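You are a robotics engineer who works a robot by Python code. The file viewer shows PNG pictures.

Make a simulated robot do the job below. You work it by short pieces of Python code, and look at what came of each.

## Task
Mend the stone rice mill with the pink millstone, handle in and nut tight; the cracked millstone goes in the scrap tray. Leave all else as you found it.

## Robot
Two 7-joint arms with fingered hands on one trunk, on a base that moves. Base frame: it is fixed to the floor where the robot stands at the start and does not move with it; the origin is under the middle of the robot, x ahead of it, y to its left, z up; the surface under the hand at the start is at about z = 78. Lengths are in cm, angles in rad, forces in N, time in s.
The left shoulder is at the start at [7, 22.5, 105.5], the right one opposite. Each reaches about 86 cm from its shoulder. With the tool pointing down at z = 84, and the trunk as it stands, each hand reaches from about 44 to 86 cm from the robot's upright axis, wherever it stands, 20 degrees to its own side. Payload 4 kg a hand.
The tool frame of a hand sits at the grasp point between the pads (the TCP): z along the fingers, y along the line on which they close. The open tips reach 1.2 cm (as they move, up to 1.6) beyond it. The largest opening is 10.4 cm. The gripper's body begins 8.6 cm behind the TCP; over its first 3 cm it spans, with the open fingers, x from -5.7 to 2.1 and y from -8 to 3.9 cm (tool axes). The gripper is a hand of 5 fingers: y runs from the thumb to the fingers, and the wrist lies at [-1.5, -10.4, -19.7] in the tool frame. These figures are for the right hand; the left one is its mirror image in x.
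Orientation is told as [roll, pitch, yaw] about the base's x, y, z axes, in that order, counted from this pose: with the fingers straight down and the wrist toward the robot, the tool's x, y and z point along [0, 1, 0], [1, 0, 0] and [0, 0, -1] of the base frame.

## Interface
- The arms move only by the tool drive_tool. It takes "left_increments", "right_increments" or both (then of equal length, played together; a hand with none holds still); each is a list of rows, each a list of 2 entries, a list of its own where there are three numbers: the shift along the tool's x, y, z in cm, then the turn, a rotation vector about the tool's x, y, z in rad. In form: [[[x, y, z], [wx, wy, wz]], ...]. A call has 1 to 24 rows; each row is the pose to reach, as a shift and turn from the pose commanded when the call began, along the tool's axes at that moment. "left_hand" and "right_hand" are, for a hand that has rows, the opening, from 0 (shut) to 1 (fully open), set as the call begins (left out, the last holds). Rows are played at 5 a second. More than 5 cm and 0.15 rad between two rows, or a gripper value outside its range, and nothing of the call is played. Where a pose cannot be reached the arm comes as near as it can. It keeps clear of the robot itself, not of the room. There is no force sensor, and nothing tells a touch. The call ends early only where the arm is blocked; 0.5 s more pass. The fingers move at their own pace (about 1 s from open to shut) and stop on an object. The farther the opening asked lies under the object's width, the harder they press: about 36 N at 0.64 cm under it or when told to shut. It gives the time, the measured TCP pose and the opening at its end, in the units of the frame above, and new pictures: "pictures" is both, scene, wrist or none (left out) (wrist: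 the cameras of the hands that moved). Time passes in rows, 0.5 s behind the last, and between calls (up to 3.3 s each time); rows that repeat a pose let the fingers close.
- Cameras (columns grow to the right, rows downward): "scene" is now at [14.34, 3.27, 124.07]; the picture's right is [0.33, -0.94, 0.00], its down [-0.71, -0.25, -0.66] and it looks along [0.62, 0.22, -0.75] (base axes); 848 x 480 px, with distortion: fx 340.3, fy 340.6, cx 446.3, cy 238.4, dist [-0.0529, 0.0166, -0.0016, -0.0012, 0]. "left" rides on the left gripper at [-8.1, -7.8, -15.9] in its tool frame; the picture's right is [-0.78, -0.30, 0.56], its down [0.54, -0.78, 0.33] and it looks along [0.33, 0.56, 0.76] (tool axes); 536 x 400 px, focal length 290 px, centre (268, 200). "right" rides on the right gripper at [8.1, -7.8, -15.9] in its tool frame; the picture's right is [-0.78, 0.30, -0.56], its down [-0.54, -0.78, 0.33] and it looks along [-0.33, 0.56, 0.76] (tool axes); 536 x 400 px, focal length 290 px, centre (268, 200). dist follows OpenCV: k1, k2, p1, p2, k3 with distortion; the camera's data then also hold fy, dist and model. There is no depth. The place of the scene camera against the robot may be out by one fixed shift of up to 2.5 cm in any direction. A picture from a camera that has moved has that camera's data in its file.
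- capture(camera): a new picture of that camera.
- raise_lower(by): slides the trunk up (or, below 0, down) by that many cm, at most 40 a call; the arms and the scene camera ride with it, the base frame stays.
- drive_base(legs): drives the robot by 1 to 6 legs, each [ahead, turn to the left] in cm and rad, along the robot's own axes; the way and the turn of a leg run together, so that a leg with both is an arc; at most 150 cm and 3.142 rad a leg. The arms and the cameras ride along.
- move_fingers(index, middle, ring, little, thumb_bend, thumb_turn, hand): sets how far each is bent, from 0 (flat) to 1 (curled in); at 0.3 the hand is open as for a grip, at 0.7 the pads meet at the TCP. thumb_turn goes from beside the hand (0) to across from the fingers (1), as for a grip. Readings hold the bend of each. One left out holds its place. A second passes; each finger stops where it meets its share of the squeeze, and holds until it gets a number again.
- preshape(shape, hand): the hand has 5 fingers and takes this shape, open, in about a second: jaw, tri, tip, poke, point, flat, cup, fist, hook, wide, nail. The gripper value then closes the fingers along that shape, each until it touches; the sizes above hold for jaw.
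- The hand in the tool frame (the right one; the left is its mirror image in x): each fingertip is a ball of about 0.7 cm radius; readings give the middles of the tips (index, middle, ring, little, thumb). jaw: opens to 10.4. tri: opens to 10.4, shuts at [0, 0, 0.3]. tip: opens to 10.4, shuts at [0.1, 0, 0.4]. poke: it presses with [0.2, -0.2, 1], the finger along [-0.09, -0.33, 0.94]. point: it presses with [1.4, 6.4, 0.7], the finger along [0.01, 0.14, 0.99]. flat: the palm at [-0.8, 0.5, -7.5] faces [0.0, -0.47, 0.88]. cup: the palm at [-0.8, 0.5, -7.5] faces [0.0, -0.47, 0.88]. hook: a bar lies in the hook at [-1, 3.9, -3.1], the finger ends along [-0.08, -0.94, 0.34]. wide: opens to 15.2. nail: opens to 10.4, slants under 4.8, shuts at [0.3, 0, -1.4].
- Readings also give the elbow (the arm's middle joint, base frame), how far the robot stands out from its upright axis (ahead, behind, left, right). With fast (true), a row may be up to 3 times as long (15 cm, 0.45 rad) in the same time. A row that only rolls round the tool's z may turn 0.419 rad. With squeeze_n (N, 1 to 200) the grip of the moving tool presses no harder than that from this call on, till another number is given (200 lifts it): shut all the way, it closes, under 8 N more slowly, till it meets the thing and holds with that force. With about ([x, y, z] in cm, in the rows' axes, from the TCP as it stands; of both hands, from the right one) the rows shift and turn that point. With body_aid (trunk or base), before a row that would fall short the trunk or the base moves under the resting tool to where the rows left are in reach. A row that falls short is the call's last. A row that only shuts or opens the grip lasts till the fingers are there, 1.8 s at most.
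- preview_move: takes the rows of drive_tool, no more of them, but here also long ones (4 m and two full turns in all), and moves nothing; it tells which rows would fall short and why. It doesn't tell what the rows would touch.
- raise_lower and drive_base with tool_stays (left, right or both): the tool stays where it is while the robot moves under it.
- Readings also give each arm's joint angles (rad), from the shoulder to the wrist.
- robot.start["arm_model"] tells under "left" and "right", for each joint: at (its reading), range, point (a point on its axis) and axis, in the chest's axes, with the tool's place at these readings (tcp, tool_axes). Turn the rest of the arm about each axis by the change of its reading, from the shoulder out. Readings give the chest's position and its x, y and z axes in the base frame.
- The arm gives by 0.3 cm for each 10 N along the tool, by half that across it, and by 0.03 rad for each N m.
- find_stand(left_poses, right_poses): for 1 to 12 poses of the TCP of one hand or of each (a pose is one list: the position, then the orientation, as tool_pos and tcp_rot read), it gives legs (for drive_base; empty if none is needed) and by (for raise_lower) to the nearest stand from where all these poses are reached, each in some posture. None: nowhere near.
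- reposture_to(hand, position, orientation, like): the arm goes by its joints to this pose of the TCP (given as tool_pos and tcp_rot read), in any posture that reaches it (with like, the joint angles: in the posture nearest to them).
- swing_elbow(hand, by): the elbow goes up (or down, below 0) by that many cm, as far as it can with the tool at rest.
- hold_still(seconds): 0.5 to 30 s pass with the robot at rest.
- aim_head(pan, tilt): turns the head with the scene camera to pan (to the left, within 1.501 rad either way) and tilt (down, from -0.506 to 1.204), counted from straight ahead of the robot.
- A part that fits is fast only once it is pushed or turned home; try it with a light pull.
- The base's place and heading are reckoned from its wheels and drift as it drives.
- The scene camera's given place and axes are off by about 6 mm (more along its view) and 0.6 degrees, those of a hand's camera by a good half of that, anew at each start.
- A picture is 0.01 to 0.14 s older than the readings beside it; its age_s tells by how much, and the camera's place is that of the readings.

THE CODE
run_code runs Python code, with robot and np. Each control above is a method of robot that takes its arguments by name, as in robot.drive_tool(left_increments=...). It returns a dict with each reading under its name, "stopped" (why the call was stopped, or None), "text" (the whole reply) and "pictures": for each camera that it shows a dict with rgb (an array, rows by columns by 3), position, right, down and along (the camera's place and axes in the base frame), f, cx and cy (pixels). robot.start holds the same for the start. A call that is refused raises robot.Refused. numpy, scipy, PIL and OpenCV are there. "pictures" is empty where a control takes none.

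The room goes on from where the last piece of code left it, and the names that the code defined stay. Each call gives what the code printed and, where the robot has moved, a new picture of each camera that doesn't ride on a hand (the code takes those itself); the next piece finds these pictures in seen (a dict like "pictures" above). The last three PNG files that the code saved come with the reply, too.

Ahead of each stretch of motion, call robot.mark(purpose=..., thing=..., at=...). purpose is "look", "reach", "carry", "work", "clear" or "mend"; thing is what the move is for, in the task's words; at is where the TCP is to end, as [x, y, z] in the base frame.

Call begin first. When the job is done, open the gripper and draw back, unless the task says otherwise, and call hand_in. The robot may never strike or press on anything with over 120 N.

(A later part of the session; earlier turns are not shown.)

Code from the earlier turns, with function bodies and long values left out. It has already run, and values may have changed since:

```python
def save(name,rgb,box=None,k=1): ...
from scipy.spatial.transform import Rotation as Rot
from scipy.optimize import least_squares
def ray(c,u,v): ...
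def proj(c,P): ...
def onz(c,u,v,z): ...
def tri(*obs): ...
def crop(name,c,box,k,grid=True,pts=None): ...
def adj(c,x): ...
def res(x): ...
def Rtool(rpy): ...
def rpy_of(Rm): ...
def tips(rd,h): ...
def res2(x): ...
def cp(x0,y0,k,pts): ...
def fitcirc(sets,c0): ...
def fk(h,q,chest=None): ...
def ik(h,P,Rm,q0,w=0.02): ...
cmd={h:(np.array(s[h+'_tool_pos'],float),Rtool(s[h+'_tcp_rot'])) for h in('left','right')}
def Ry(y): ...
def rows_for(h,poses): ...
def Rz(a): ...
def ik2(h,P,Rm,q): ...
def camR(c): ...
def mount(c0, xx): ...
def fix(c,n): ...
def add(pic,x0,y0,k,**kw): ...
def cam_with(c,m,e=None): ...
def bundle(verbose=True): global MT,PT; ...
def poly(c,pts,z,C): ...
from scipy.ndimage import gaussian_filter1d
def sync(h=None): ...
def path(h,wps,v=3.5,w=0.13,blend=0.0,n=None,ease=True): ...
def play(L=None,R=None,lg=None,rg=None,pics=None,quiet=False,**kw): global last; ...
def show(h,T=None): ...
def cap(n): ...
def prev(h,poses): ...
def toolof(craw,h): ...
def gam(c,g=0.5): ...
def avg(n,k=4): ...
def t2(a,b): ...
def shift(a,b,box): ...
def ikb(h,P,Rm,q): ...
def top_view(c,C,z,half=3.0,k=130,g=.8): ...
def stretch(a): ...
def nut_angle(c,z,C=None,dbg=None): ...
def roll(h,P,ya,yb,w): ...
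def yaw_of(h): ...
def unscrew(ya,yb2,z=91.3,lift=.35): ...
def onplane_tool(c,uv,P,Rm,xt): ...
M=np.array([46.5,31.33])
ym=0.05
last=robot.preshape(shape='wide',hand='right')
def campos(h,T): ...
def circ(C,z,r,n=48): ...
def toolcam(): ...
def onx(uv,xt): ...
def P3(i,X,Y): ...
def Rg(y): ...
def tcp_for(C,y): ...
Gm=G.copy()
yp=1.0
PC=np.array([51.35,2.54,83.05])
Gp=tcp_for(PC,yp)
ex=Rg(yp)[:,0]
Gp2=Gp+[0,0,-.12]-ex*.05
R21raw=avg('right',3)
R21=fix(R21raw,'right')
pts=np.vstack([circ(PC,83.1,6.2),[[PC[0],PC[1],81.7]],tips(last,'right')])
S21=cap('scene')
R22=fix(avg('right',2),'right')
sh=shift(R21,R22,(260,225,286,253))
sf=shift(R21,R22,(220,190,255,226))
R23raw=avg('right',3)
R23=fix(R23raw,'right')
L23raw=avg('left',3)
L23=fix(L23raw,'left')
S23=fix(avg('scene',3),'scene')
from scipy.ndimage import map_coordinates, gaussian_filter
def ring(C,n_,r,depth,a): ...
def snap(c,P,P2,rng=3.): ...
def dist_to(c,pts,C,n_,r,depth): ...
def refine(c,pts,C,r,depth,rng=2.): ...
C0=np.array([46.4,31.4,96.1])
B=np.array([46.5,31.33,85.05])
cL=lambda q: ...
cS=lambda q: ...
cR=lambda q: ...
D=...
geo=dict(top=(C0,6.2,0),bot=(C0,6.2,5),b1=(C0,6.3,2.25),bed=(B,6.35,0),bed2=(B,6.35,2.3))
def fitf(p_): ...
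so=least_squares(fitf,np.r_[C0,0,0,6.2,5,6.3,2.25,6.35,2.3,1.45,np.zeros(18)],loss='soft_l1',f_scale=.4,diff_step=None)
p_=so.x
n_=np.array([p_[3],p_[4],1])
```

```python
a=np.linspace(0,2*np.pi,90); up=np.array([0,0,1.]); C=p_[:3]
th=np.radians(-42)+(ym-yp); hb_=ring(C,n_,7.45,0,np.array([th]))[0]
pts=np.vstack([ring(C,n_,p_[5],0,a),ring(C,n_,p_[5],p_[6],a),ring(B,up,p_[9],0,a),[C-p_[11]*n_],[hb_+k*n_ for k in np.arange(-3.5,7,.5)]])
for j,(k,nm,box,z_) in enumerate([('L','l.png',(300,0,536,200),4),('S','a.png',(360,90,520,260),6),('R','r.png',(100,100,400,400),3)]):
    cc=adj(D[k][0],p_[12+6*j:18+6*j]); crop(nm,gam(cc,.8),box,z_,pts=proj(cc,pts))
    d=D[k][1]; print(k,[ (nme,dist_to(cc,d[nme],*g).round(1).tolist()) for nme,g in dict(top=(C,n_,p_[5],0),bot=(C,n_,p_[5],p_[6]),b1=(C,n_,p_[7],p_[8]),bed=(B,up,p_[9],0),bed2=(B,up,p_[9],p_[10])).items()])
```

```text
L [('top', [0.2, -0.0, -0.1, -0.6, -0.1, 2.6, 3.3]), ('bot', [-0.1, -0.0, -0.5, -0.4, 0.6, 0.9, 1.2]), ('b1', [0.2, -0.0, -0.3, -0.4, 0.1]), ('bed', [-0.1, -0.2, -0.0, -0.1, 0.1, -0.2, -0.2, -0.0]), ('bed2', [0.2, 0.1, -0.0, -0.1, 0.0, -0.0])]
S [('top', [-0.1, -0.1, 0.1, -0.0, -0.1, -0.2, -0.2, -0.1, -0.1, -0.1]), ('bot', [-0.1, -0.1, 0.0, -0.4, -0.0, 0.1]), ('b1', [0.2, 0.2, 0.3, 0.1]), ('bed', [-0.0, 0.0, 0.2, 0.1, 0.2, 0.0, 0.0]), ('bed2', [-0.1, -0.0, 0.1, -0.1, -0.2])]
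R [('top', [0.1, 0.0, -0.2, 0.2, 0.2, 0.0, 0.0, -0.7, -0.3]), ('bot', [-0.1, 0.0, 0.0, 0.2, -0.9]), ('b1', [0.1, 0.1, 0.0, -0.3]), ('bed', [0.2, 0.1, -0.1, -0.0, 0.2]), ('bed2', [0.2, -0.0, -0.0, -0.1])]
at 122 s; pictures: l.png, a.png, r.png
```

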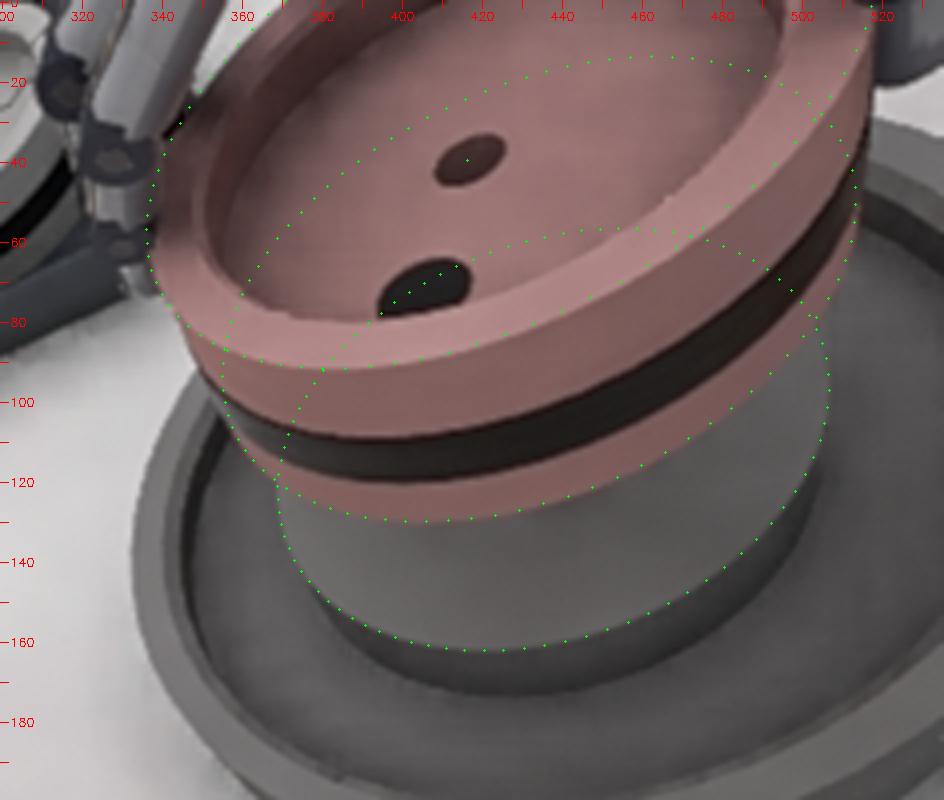

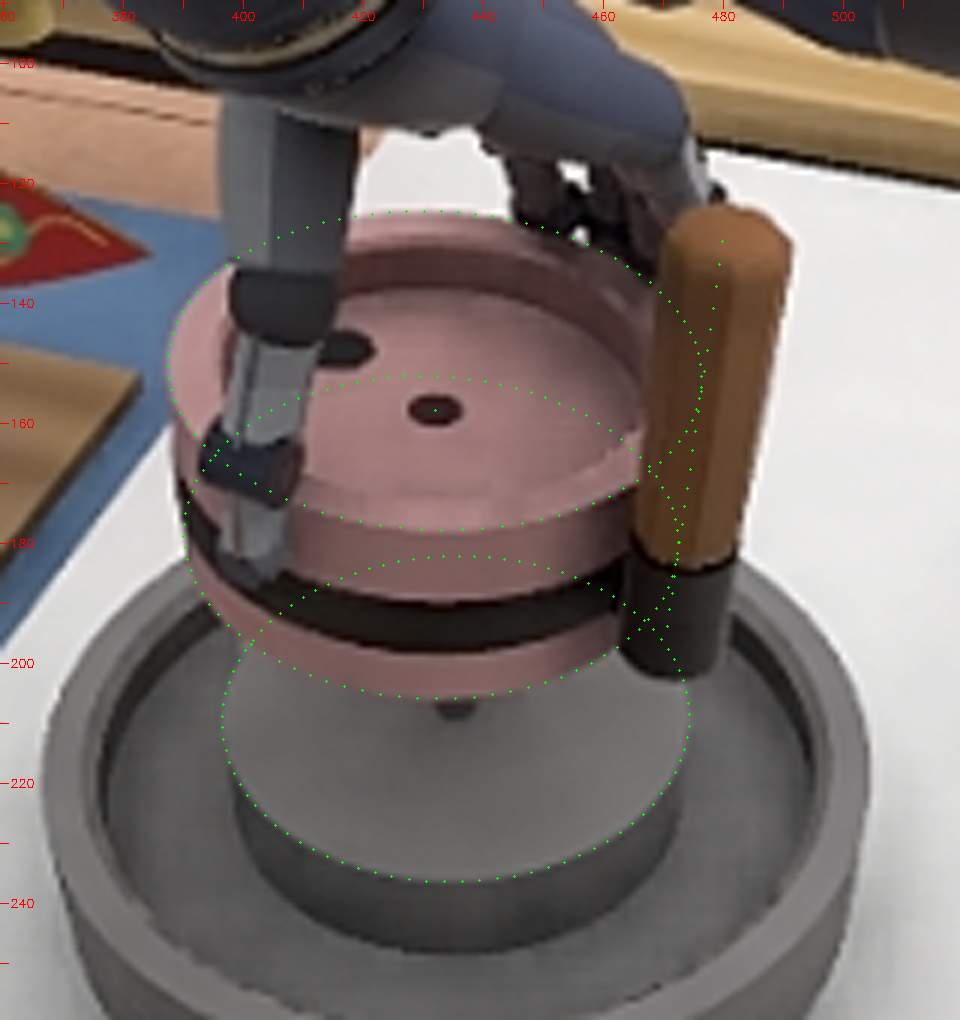

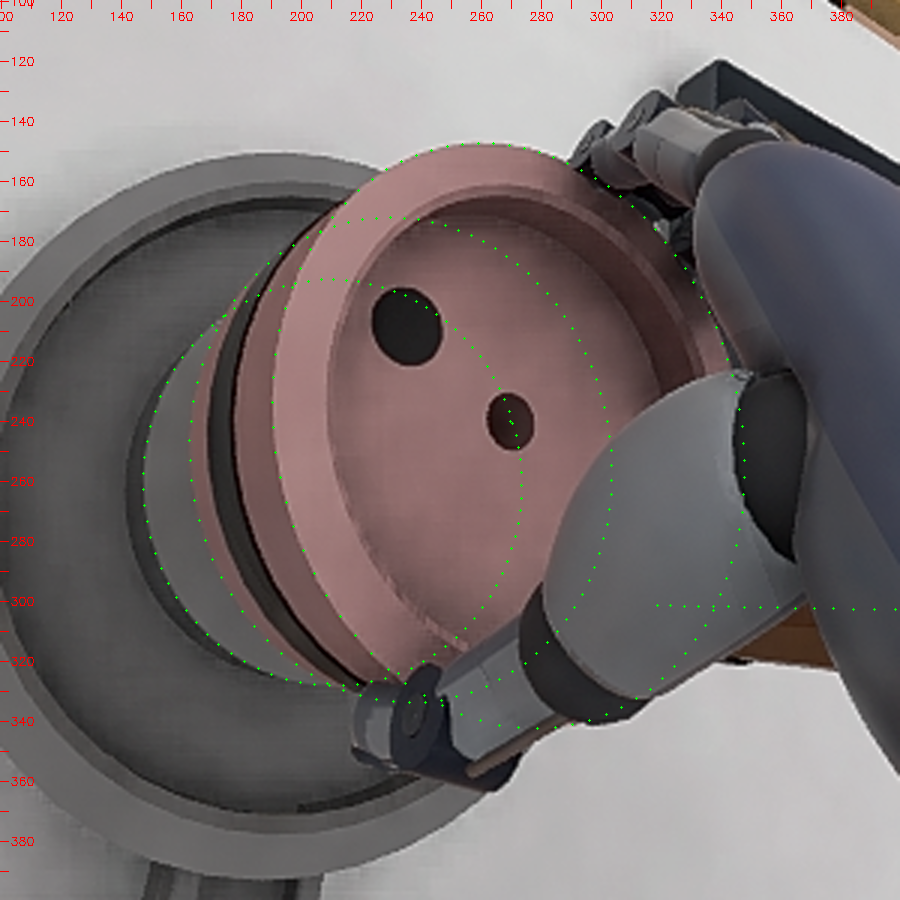

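```python
D['L'][1]['top']=D['L'][1]['top'][:5]; D['L'][1]['bot']=D['L'][1]['bot'][:5]; D['R'][1]['bot']=D['R'][1]['bot'][:4]
so=least_squares(fitf,p_,loss='soft_l1',f_scale=.4); p_=so.x; n_=np.array([p_[3],p_[4],1]); n_/=np.linalg.norm(n_)
bb=p_[:3]-p_[6]*n_; print(p_[:12].round(3),bb.round(2))
ax=np.cross(n_,[0,0,1]); Rc=Rot.from_rotvec(ax/np.linalg.norm(ax)*np.arcsin(np.linalg.norm(ax))).as_matrix()
P0,R0_=cmd['right']; Rn=Rc@R0_
def at(zb): return np.array([B[0],B[1],zb])+Rc@(P0-bb)
print(at(91.34),at(85.05),rpy_of(Rn))
def ez(): return last['right_tool_pos'][2]-cmd['right'][0][2]
play(R=[(at(90.9),Rn),(at(90.4),Rn),(at(89.8),Rn),(at(89.2),Rn)])
if ez()<.25: play(R=[(at(zz),Rn) for zz in(88.6,88.1,87.7)])
R24=fix(avg('right',2),'right');L24=fix(avg('left',2),'left');print(shift(R23,R24,(260,225,286,253)),shift(R23,R24,(220,190,255,226)))
crop('r.png',gam(R24,.8),(100,100,400,400),3); crop('l.png',gam(L24,.8),(300,0,536,200),4)
S24=cap('scene');crop('a.png',gam(S24,.8),(360,90,520,260),6)
```

```text
[ 4.6280e+01  3.1453e+01  9.6320e+01  1.3000e-02 -5.1000e-02  6.1700e+00
  4.9840e+00  6.1680e+00  2.0330e+00  6.3640e+00  2.9350e+00  1.4970e+00] [46.22 31.7  91.34]
[45.65183667 31.52077507 94.68094833] [45.65183667 31.52077507 88.39094833] [-0.05124293  0.05942273  0.04669033]
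right t 123.7 pos [45.73, 31.38, 92.49] err [ 0.08 -0.14 -0.05] rot [-0.055, 0.063, 0.05] rerr [-0.004  0.003  0.004] w 12.78 q [ 1.8  -0.26 -1.61  1.18 -1.91  1.67 -1.5 ]
   tips [[0.59, 7.33, -0.78], [-0.99, 7.44, -0.59], [-2.68, 6.91, -0.67], [-4.34, 6.75, -2.66], [0.0, -5.66, -0.08]] bend [0.22, 0.22, 0.24, 0.15, 0.38, 1.0]
right t 124.8 pos [45.69, 31.36, 90.88] err [ 0.04 -0.16 -0.16] rot [-0.055, 0.063, 0.05] rerr [-0.004  0.003  0.004] w 12.78 q [ 1.78 -0.26 -1.63  1.19 -1.92  1.66 -1.49]
   tips [[0.59, 7.33, -0.78], [-0.99, 7.44, -0.59], [-2.68, 6.91, -0.67], [-4.34, 6.75, -2.66], [0.0, -5.66, -0.08]] bend [0.22, 0.22, 0.24, 0.15, 0.38, 1.0]
[-0.11  0.63] [0.12 0.55]
at 125 s; pictures: scene, r.png, l.png, a.png
```

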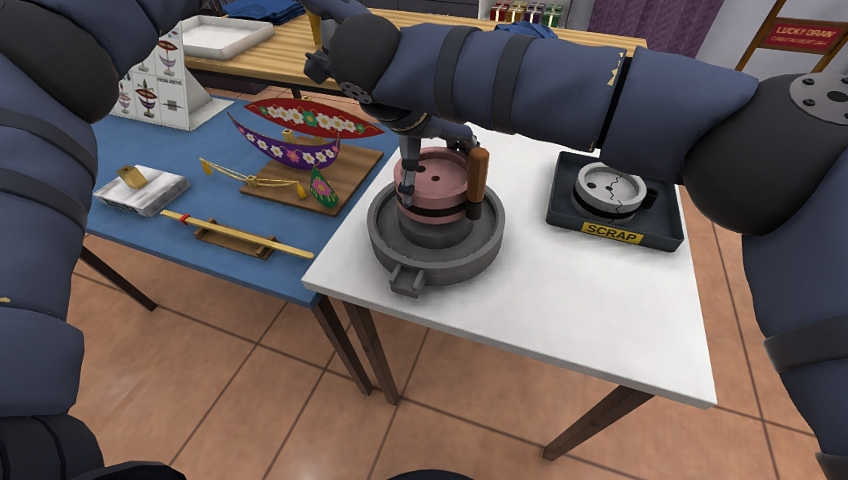

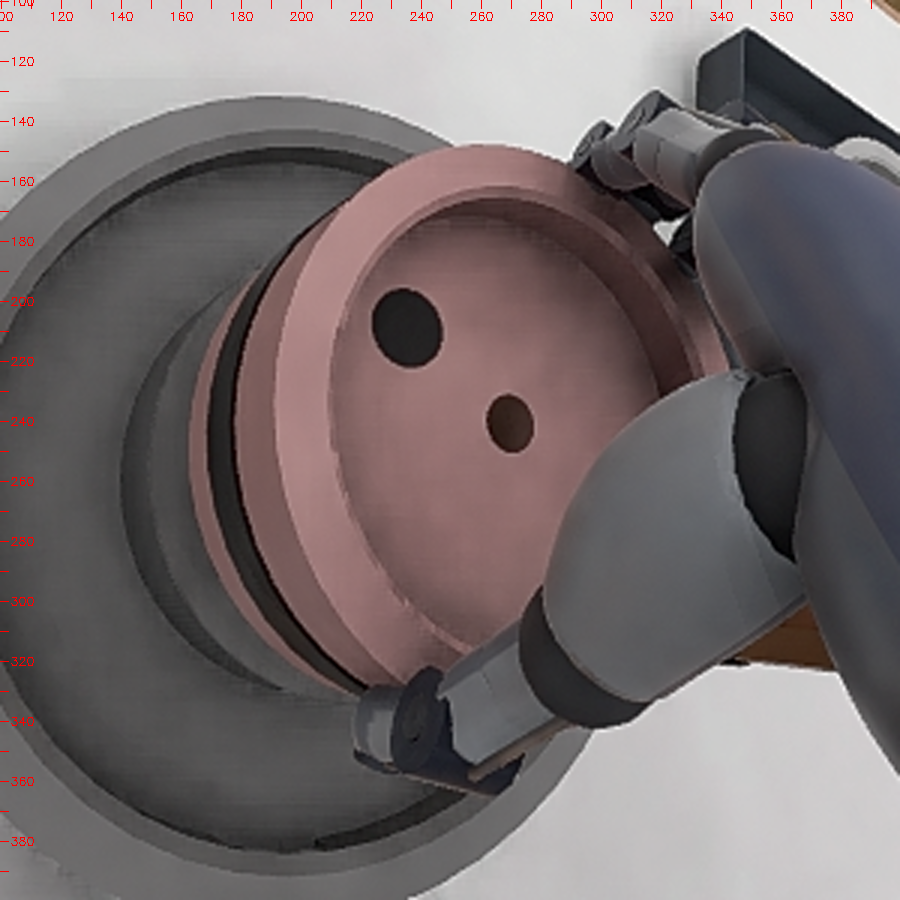

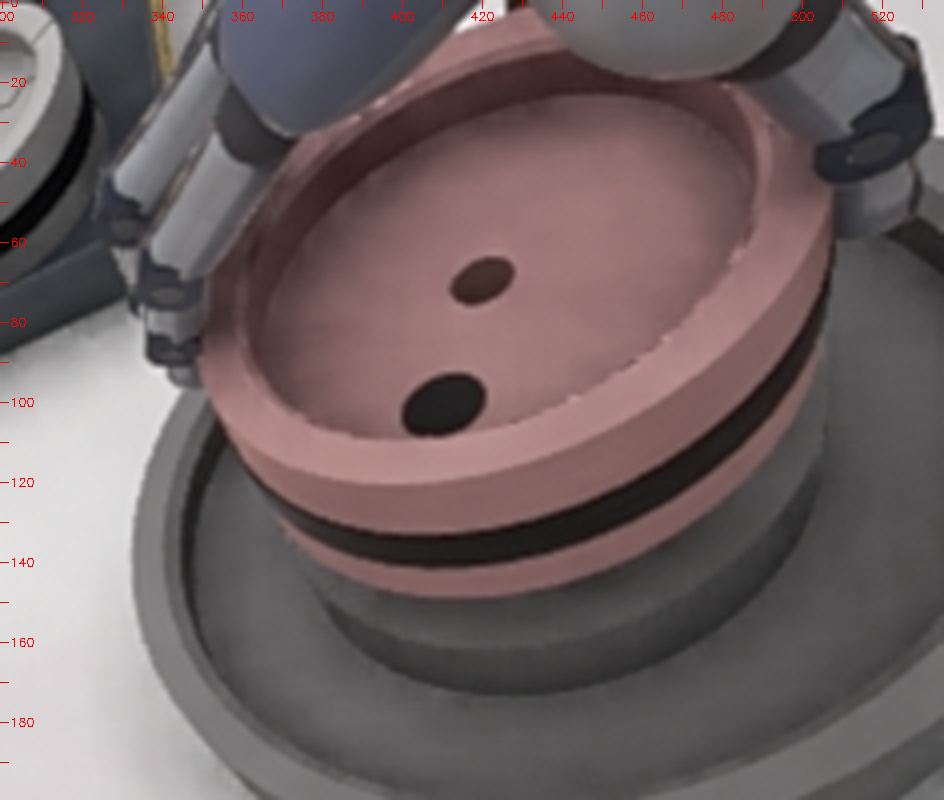

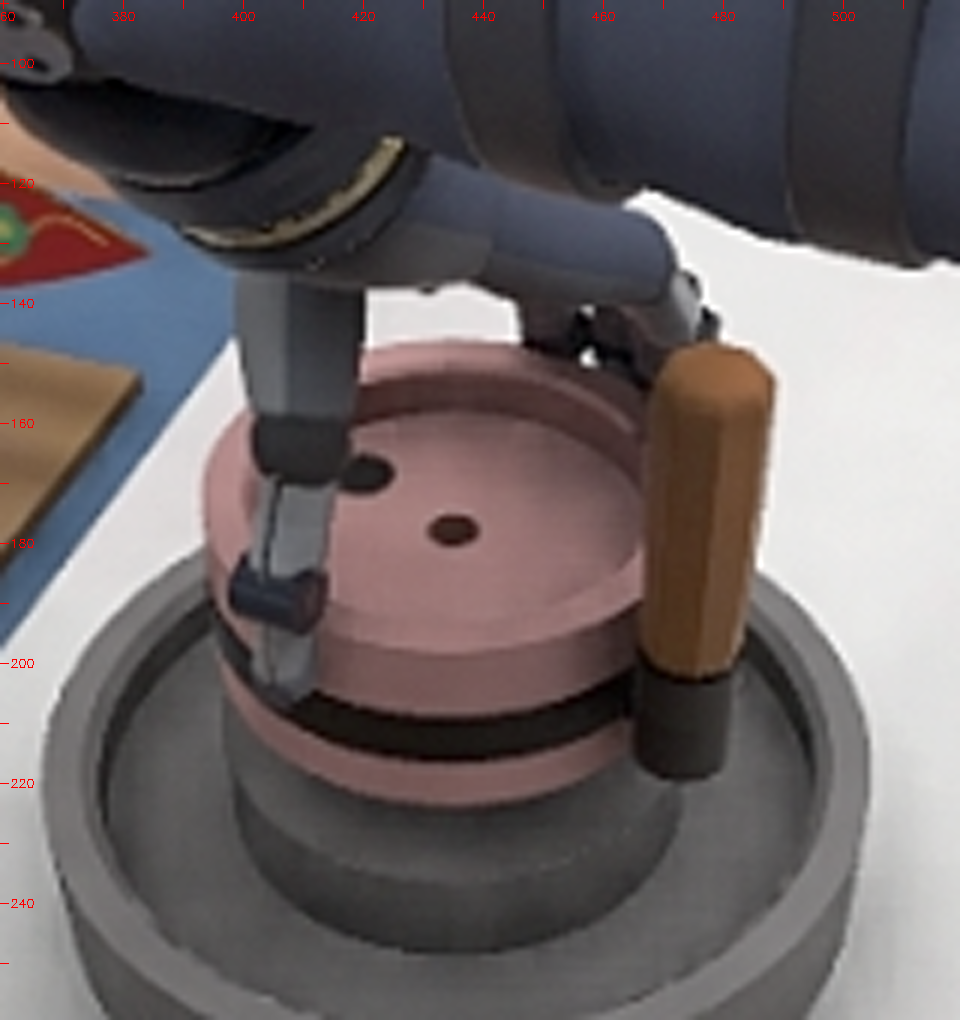

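```python
play(R=[(at(zz),Rn) for zz in(86.9,86.1,85.5,85.1,84.75)])
R25=fix(avg('right',2),'right');L25=fix(avg('left',2),'left')
pts=np.vstack([circ(M,90.05,6.2),[[M[0],M[1],88.6],[M[0],M[1],89.85]]])
crop('r.png',gam(R25,.8),(100,100,400,400),3,pts=proj(R25,pts)); crop('l.png',gam(L25,.8),(300,0,536,200),4,pts=proj(L25,pts))
S25=cap('scene');crop('a.png',gam(S25,.8),(360,110,520,270),6,pts=proj(S25,pts))
```

```text
right t 126.3 pos [45.72, 31.49, 88.46] err [ 0.07 -0.03  0.37] rot [-0.054, 0.057, 0.052] rerr [-0.003 -0.003  0.005] w 12.77 q [ 1.74 -0.26 -1.67  1.21 -1.95  1.62 -1.46]
   tips [[0.59, 7.33, -0.78], [-0.99, 7.44, -0.59], [-2.68, 7.02, -0.56], [-4.34, 6.75, -2.66], [0.0, -5.66, -0.08]] bend [0.22, 0.22, 0.23, 0.15, 0.38, 1.0]
at 126 s; pictures: scene, r.png, l.png, a.png
```

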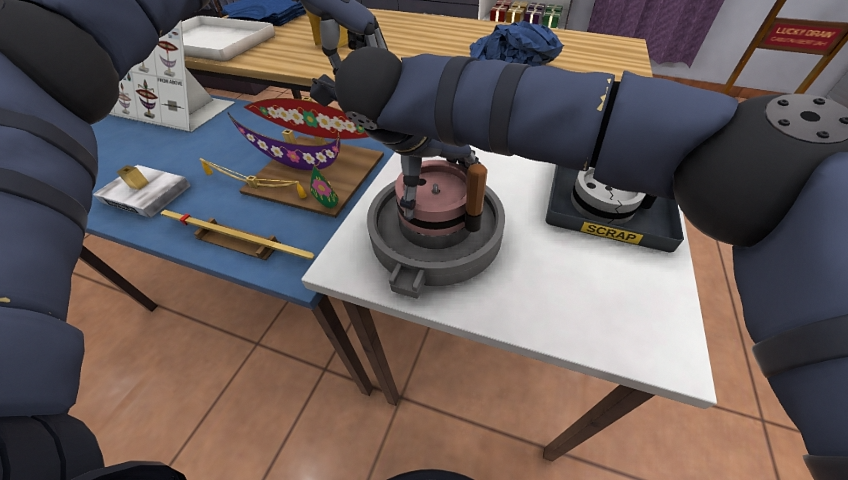

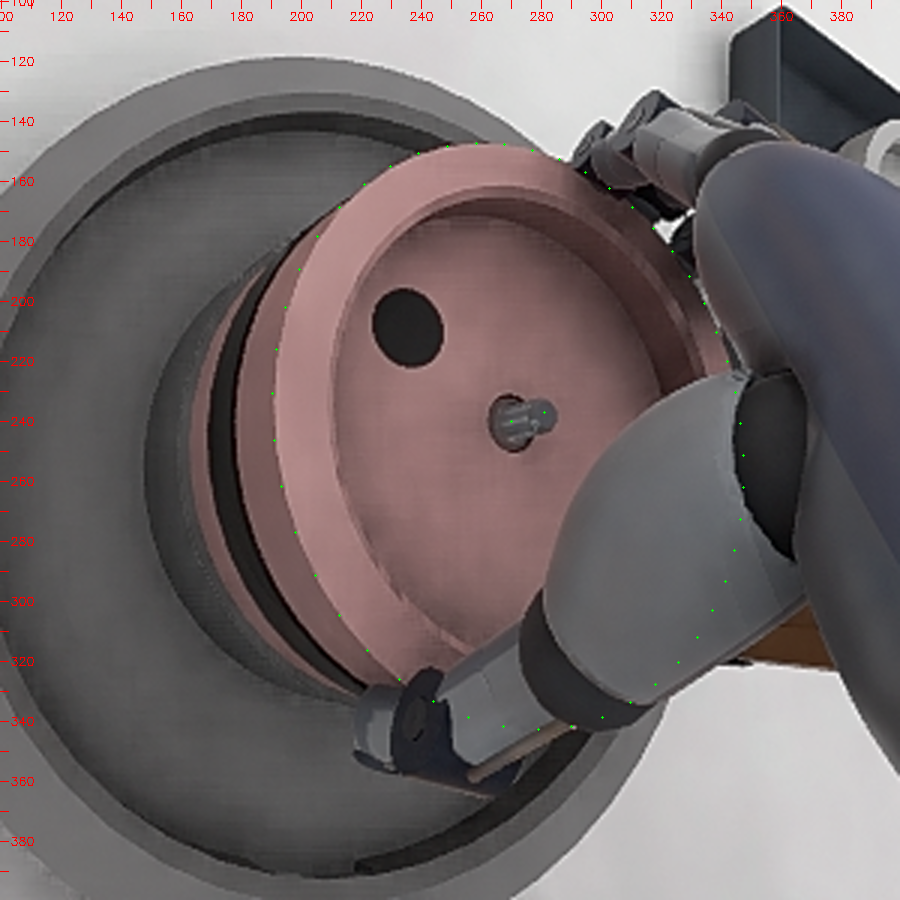

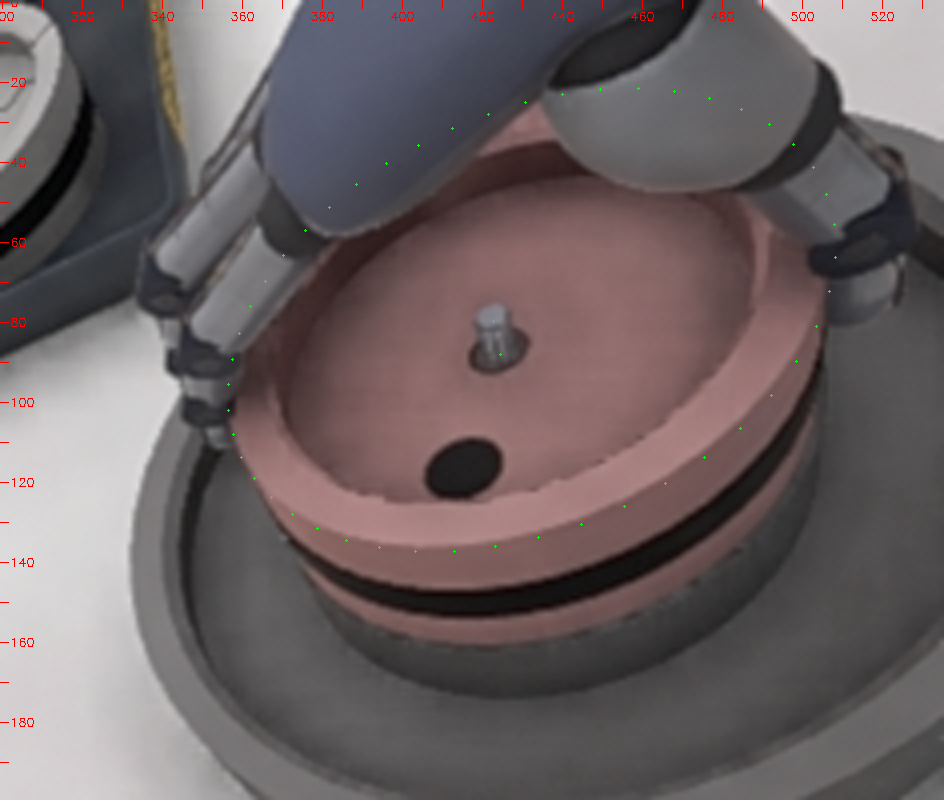

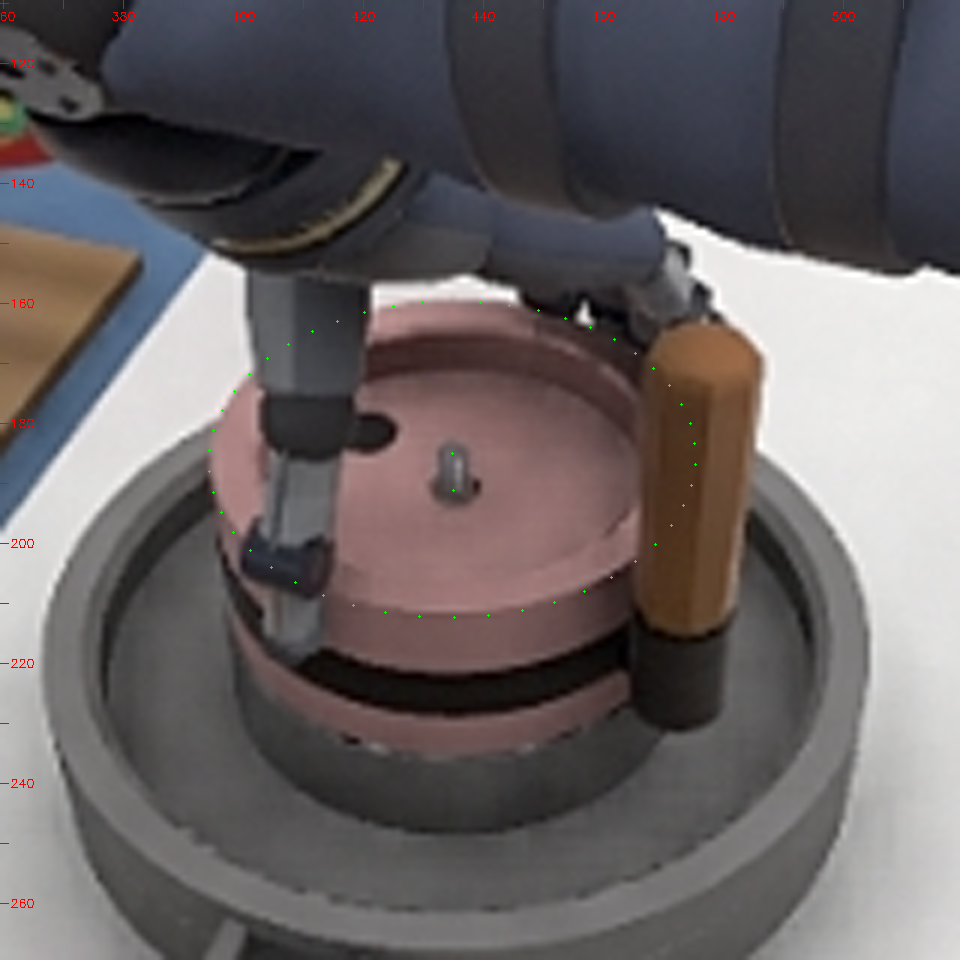

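```python
robot.mark(purpose='clear',thing='pink millstone',at=[53,5,102])
play(R=[(at(85.05),Rn)],rg=1.0)
c=cmd['right'][0]
Rp=path('right',[(c+[0,.6,4],Rg(ym)),(c+[0,.6,11.5],Ry(ym+.05)),([50,18,102],Ry(.45)),([53,5,102],Ry(.8))],v=3.8,blend=.5)
yN=np.radians(100)
Lp=path('left',[([51.5,50.5,99],Ry(-.1)),([47.5,38,98],Ry(1.3)),([46.46,31.25,95],Ry(yN))],v=3,w=.145,blend=.6)
Lp=[cmd['left']]*3+Lp; print(len(Lp),len(Rp))
Rp=Rp+[Rp[-1]]*(len(Lp)-len(Rp))
mm=[]
for a,b in zip(Lp,Rp):
    wl=a[0]+a[1]@np.array([1.5,-10.4,-19.7]); wr=b[0]+b[1]@np.array([-1.5,-10.4,-19.7])
    A=[a[0],campos('left',a),wl,a[0]+[0,0,9]];Bq=[b[0],campos('right',b),wr,b[0]+[0,0,9],b[0]+b[1]@np.array([0,9,-2])]
    mm.append(round(min(np.linalg.norm(u-v) for u in A for v in Bq),1))
print(mm)
t=robot.preview_move(left_increments=rows_for('left',Lp[:24]),right_increments=rows_for('right',Rp[:24]))['text']; print(t)
if t.startswith('every') and min(mm)>11:
    robot.mark(purpose='carry',thing='nut',at=[46.46,31.25,91.6])
    play(L=Lp,R=Rp)
    L26=fix(avg('left',4),'left');S26=fix(avg('scene',4),'scene')
    crop('l.png',gam(L26,.8),(210,180,370,320),6); crop('a.png',gam(S26,.8),(390,120,490,220),9)
    save('r.png',cap('right')['rgb'],k=1.5)
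```

```text
right t 127.5 pos [45.62, 31.55, 88.32] err [-0.03  0.03 -0.07] rot [-0.055, 0.058, 0.05] rerr [-0.004 -0.002  0.004] w 15.15 q [ 1.74 -0.26 -1.67  1.2  -1.95  1.62 -1.46]
   tips [[0.62, 8.23, -1.37], [-1.11, 8.3, -1.33], [-2.76, 8.46, -1.69], [-4.61, 7.7, -3.82], [0.01, -8.32, -1.44]] bend [0.14, 0.16, 0.13, 0.0, 0.0, 1.0]
23 12
[np.float64(14.9), np.float64(13.4), np.float64(13.1), np.float64(14.5), np.float64(16.8), np.float64(19.4), np.float64(22.0), np.float64(24.8), np.float64(27.6), np.float64(30.1), np.float64(32.1), np.float64(31.0), np.float64(29.0), np.float64(27.1), np.float64(25.4), np.float64(23.9), np.float64(22.6), np.float64(21.5), np.float64(20.5), np.float64(19.1), np.float64(17.5), np.float64(16.1), np.float64(15.6)]
every row is in reach
left fingertips at the last pose, as now bent (base frame): [[47.0, 33.2, 94.6], [45.2, 33.0, 94.7], [44.1, 30.4, 101.6], [42.9, 30.1, 102.0], [46.8, 29.1, 94.7]]
right fingertips at the last pose, as now bent (base frame): [[58.3, 11.3, 103.3], [59.6, 10.1, 103.2], [60.9, 9.0, 103.6], [61.7, 7.3, 105.7], [47.3, -1.0, 103.3]]
left t 132.7 pos [46.41, 31.28, 95.03] err [-0.05  0.03  0.03] rot [0.002, -0.001, 1.741] rerr [ 0.001  0.002 -0.004] w 2.41 q [ 2.16  0.31 -2.1   1.59  1.76 -1.8   2.49]
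   tips [[-0.85, 1.75, 0.36], [0.91, 1.84, 0.39], [2.5, -0.41, -6.55], [3.67, -0.48, -7.01], [0.14, -2.18, 0.27]] bend [0.61, 0.61, 1.0, 1.0, 0.59, 1.0]
right t 132.7 pos [53.04, 4.82, 102.02] err [ 0.04 -0.18  0.02] rot [0.0, -0.003, 0.801] rerr [ 0.002 -0.002  0.001] w 15.14 q [ 1.81  0.77 -1.34  1.91 -1.68  1.37 -2.46]
   tips [[0.62, 8.23, -1.37], [-1.11, 8.3, -1.33], [-2.76, 8.46, -1.69], [-4.61, 7.7, -3.82], [0.01, -8.33, -1.47]] bend [0.15, 0.16, 0.13, 0.0, 0.0, 1.0]
at 133 s; pictures: scene, l.png, a.png, r.png
```

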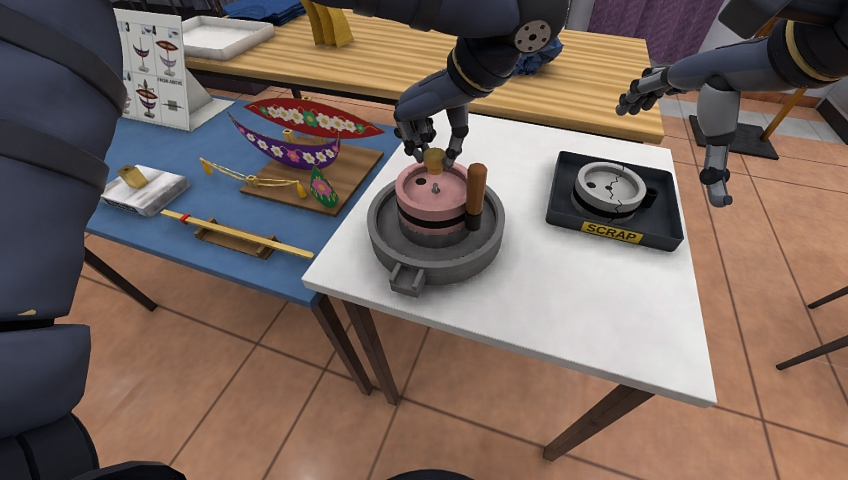

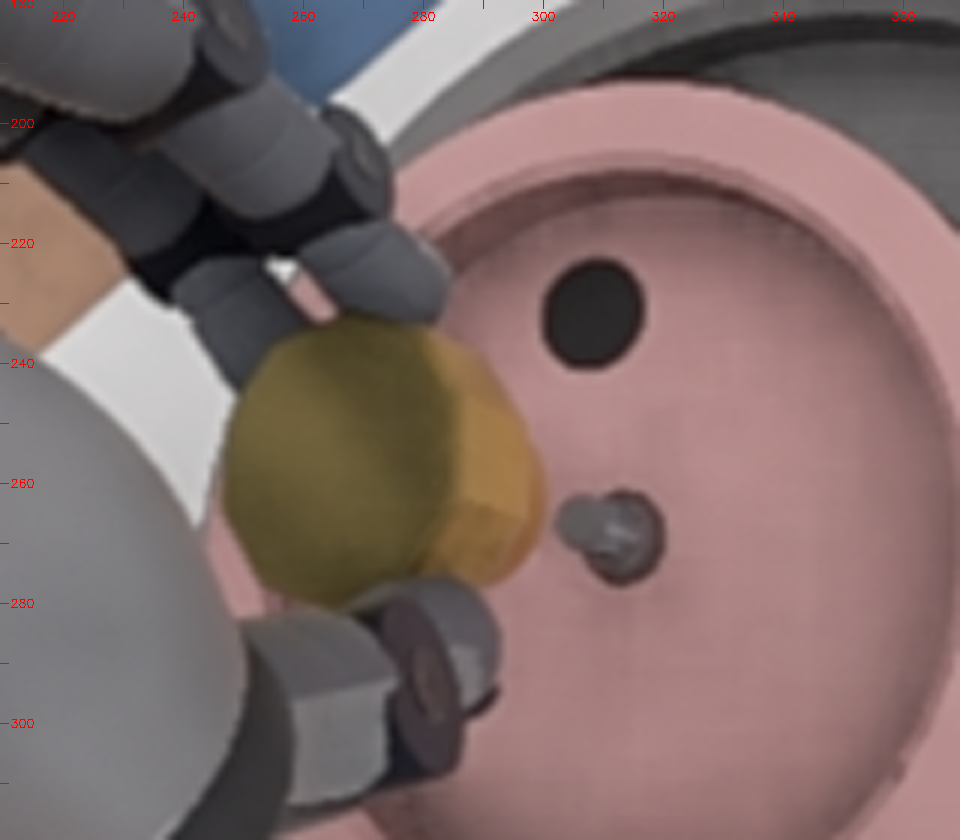

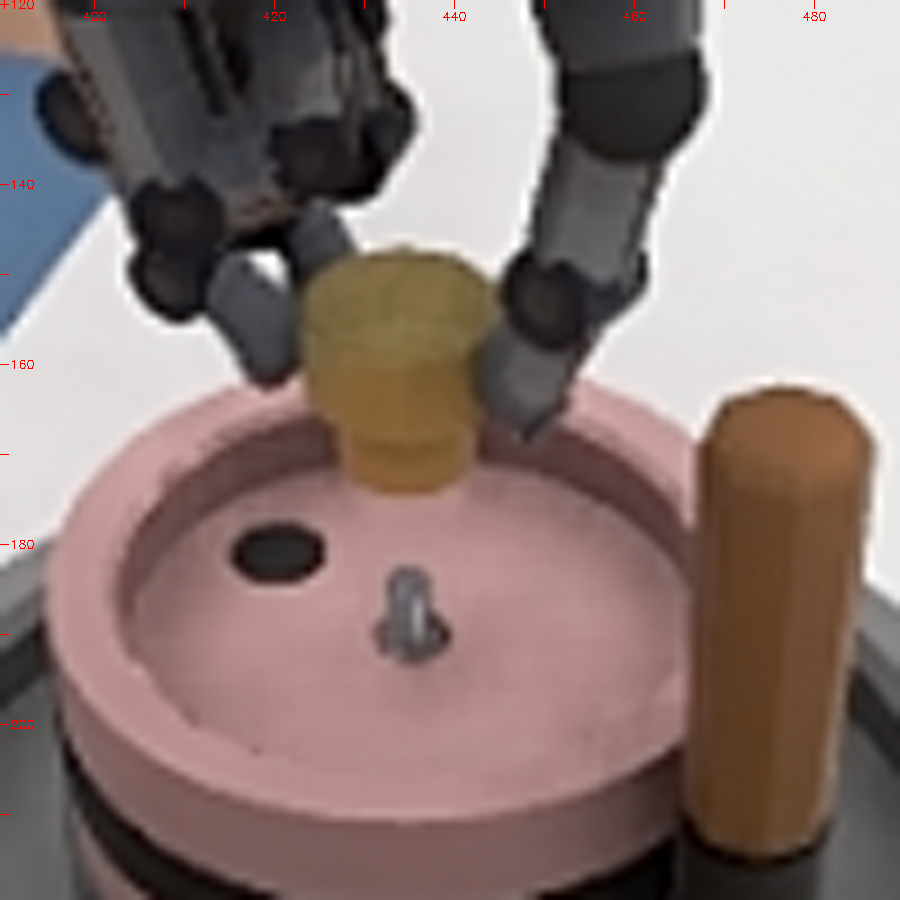

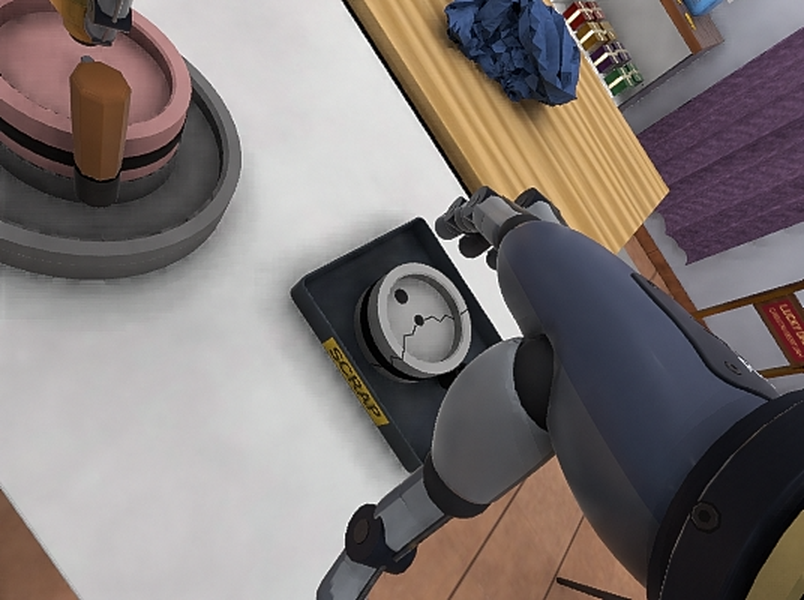

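```python
Rr26=fix(avg('right',2),'right')
HT=tri((S26,*cp(390,120,9,[(787,432)])[0]),(Rr26,100/1.5,78/1.5)); print('handle top',HT, np.hypot(*(HT[0][:2]-M)),np.degrees(np.arctan2(*(HT[0][:2]-M)[::-1])))
Nx=np.array([46.52,31.23])
def NP(z): return np.array([Nx[0],Nx[1],z])
play(L=[(NP(z_),Ry(yN)) for z_ in(94.3,93.4,92.8,92.3,91.9,91.6,91.4)])
L27=fix(avg('left',2),'left');S27=fix(avg('scene',3),'scene')
crop('l0.png',gam(L27,.8),(190,140,430,340),4); crop('a0.png',gam(S27,.8),(390,140,490,240),8)
```

```text
handle top (array([45.53, 23.65, 97.  ]), [0.05, 0.05]) 7.741014145446318 -97.19846066632742
left t 134.4 pos [46.58, 31.24, 91.74] err [0.06 0.01 0.34] rot [-0.002, -0.004, 1.744] rerr [ 0.004 -0.001 -0.001] w 2.41 q [ 2.1   0.3  -2.12  1.61  1.72 -1.76  2.54]
   tips [[-0.92, 1.88, 0.36], [0.8, 1.88, 0.4], [2.5, -0.41, -6.55], [3.67, -0.48, -7.01], [0.03, -2.09, 0.35]] bend [0.61, 0.61, 1.0, 1.0, 0.59, 1.0]
at 134 s; pictures: scene, l0.png, a0.png
```

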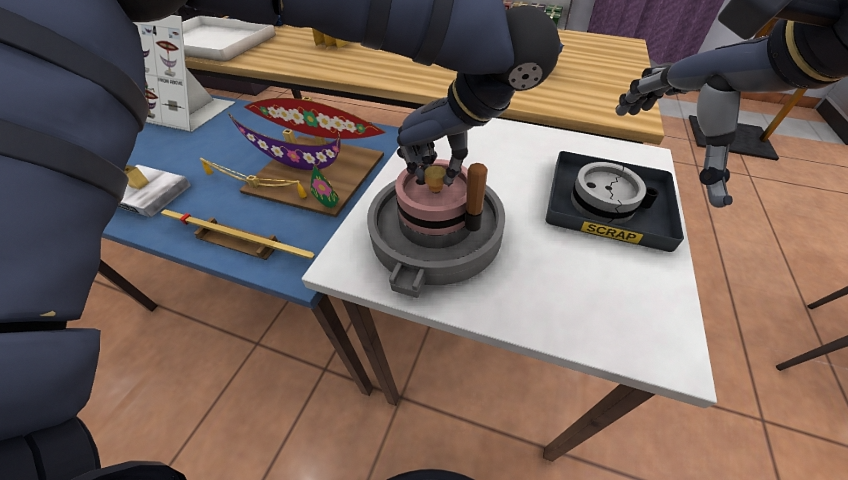

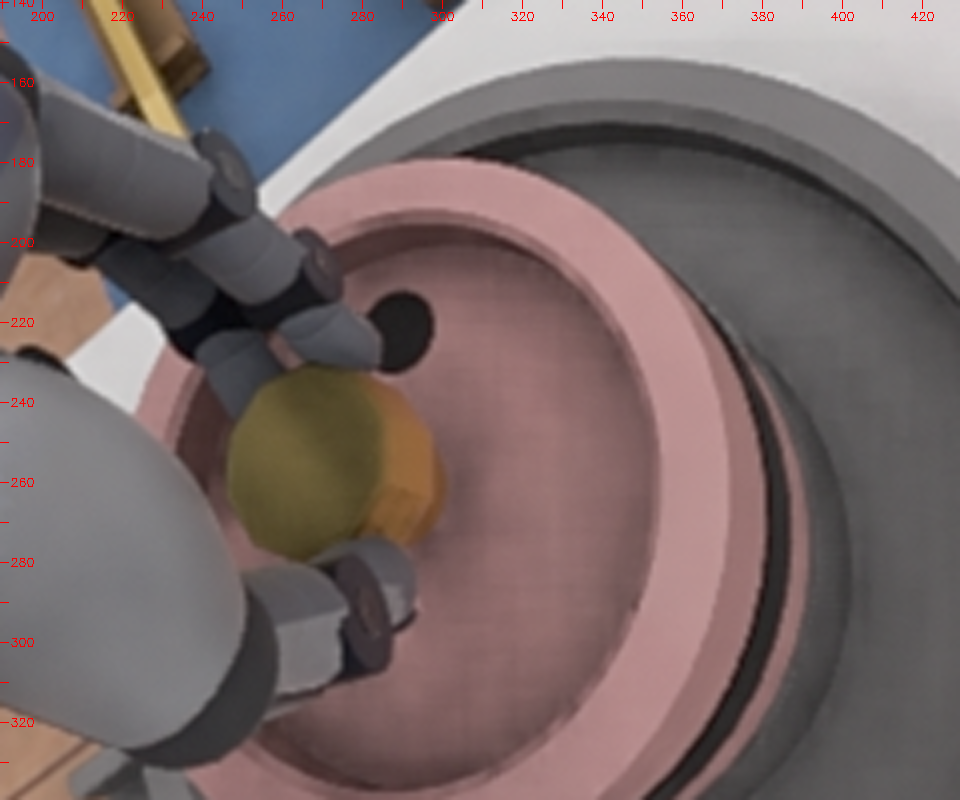

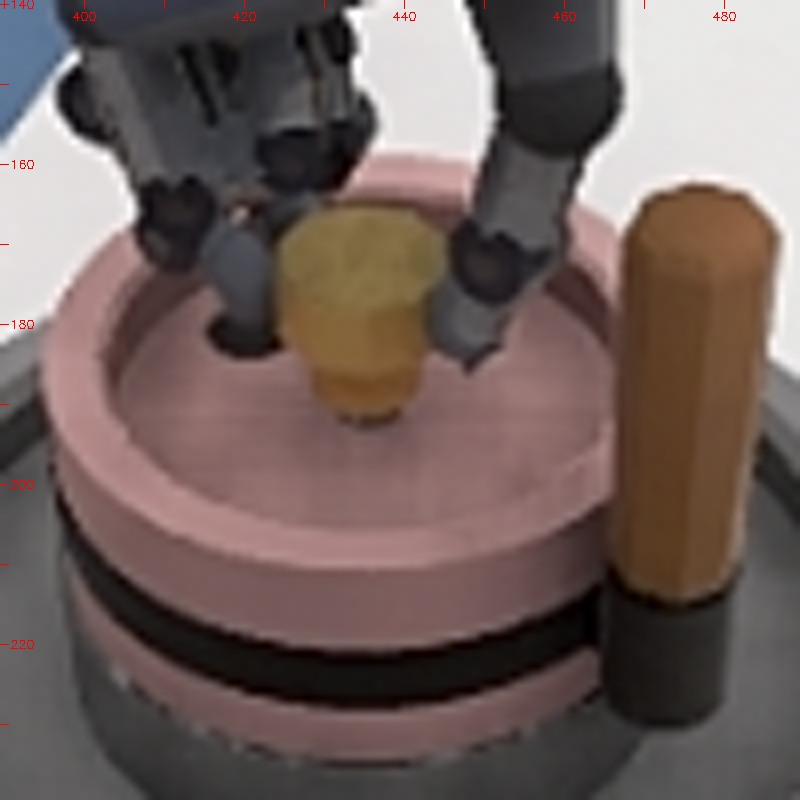

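```python
robot.mark(purpose='work',thing='nut',at=[46.5,31.24,91.3])
Nx=np.array([46.48,31.25])
play(L=[(NP(91.48),Ry(yN))]+roll('left',NP(91.48),yN,np.radians(-80),.26))
L28=fix(avg('left',3),'left');S28=fix(avg('scene',3),'scene');R28=fix(avg('right',2),'right'); print(nut_angle(L28,91.95))
crop('l.png',gam(L28,.8),(170,120,410,320),4); crop('a.png',gam(S28,.8),(390,120,510,240),8); crop('r.png',gam(R28,.8),(0,0,170,150),6)
```

```text
left t 137.7 pos [46.46, 31.2, 91.63] err [-0.02 -0.05  0.15] rot [0.001, -0.002, -1.394] rerr [-0.002 -0.001  0.002] w 2.44 q [ 1.8   0.78 -1.74  1.48  2.3  -1.25 -1.1 ]
   tips [[-0.88, 1.9, 0.4], [0.76, 1.84, 0.46], [2.5, -0.41, -6.55], [3.67, -0.48, -7.01], [-0.05, -2.2, 0.27]] bend [0.61, 0.62, 1.0, 1.0, 0.59, 1.0]
(array([46.74, 31.1 ]), 25.1, np.float64(1.6), np.float64(0.31))
at 138 s; pictures: scene, l.png, a.png, r.png
```

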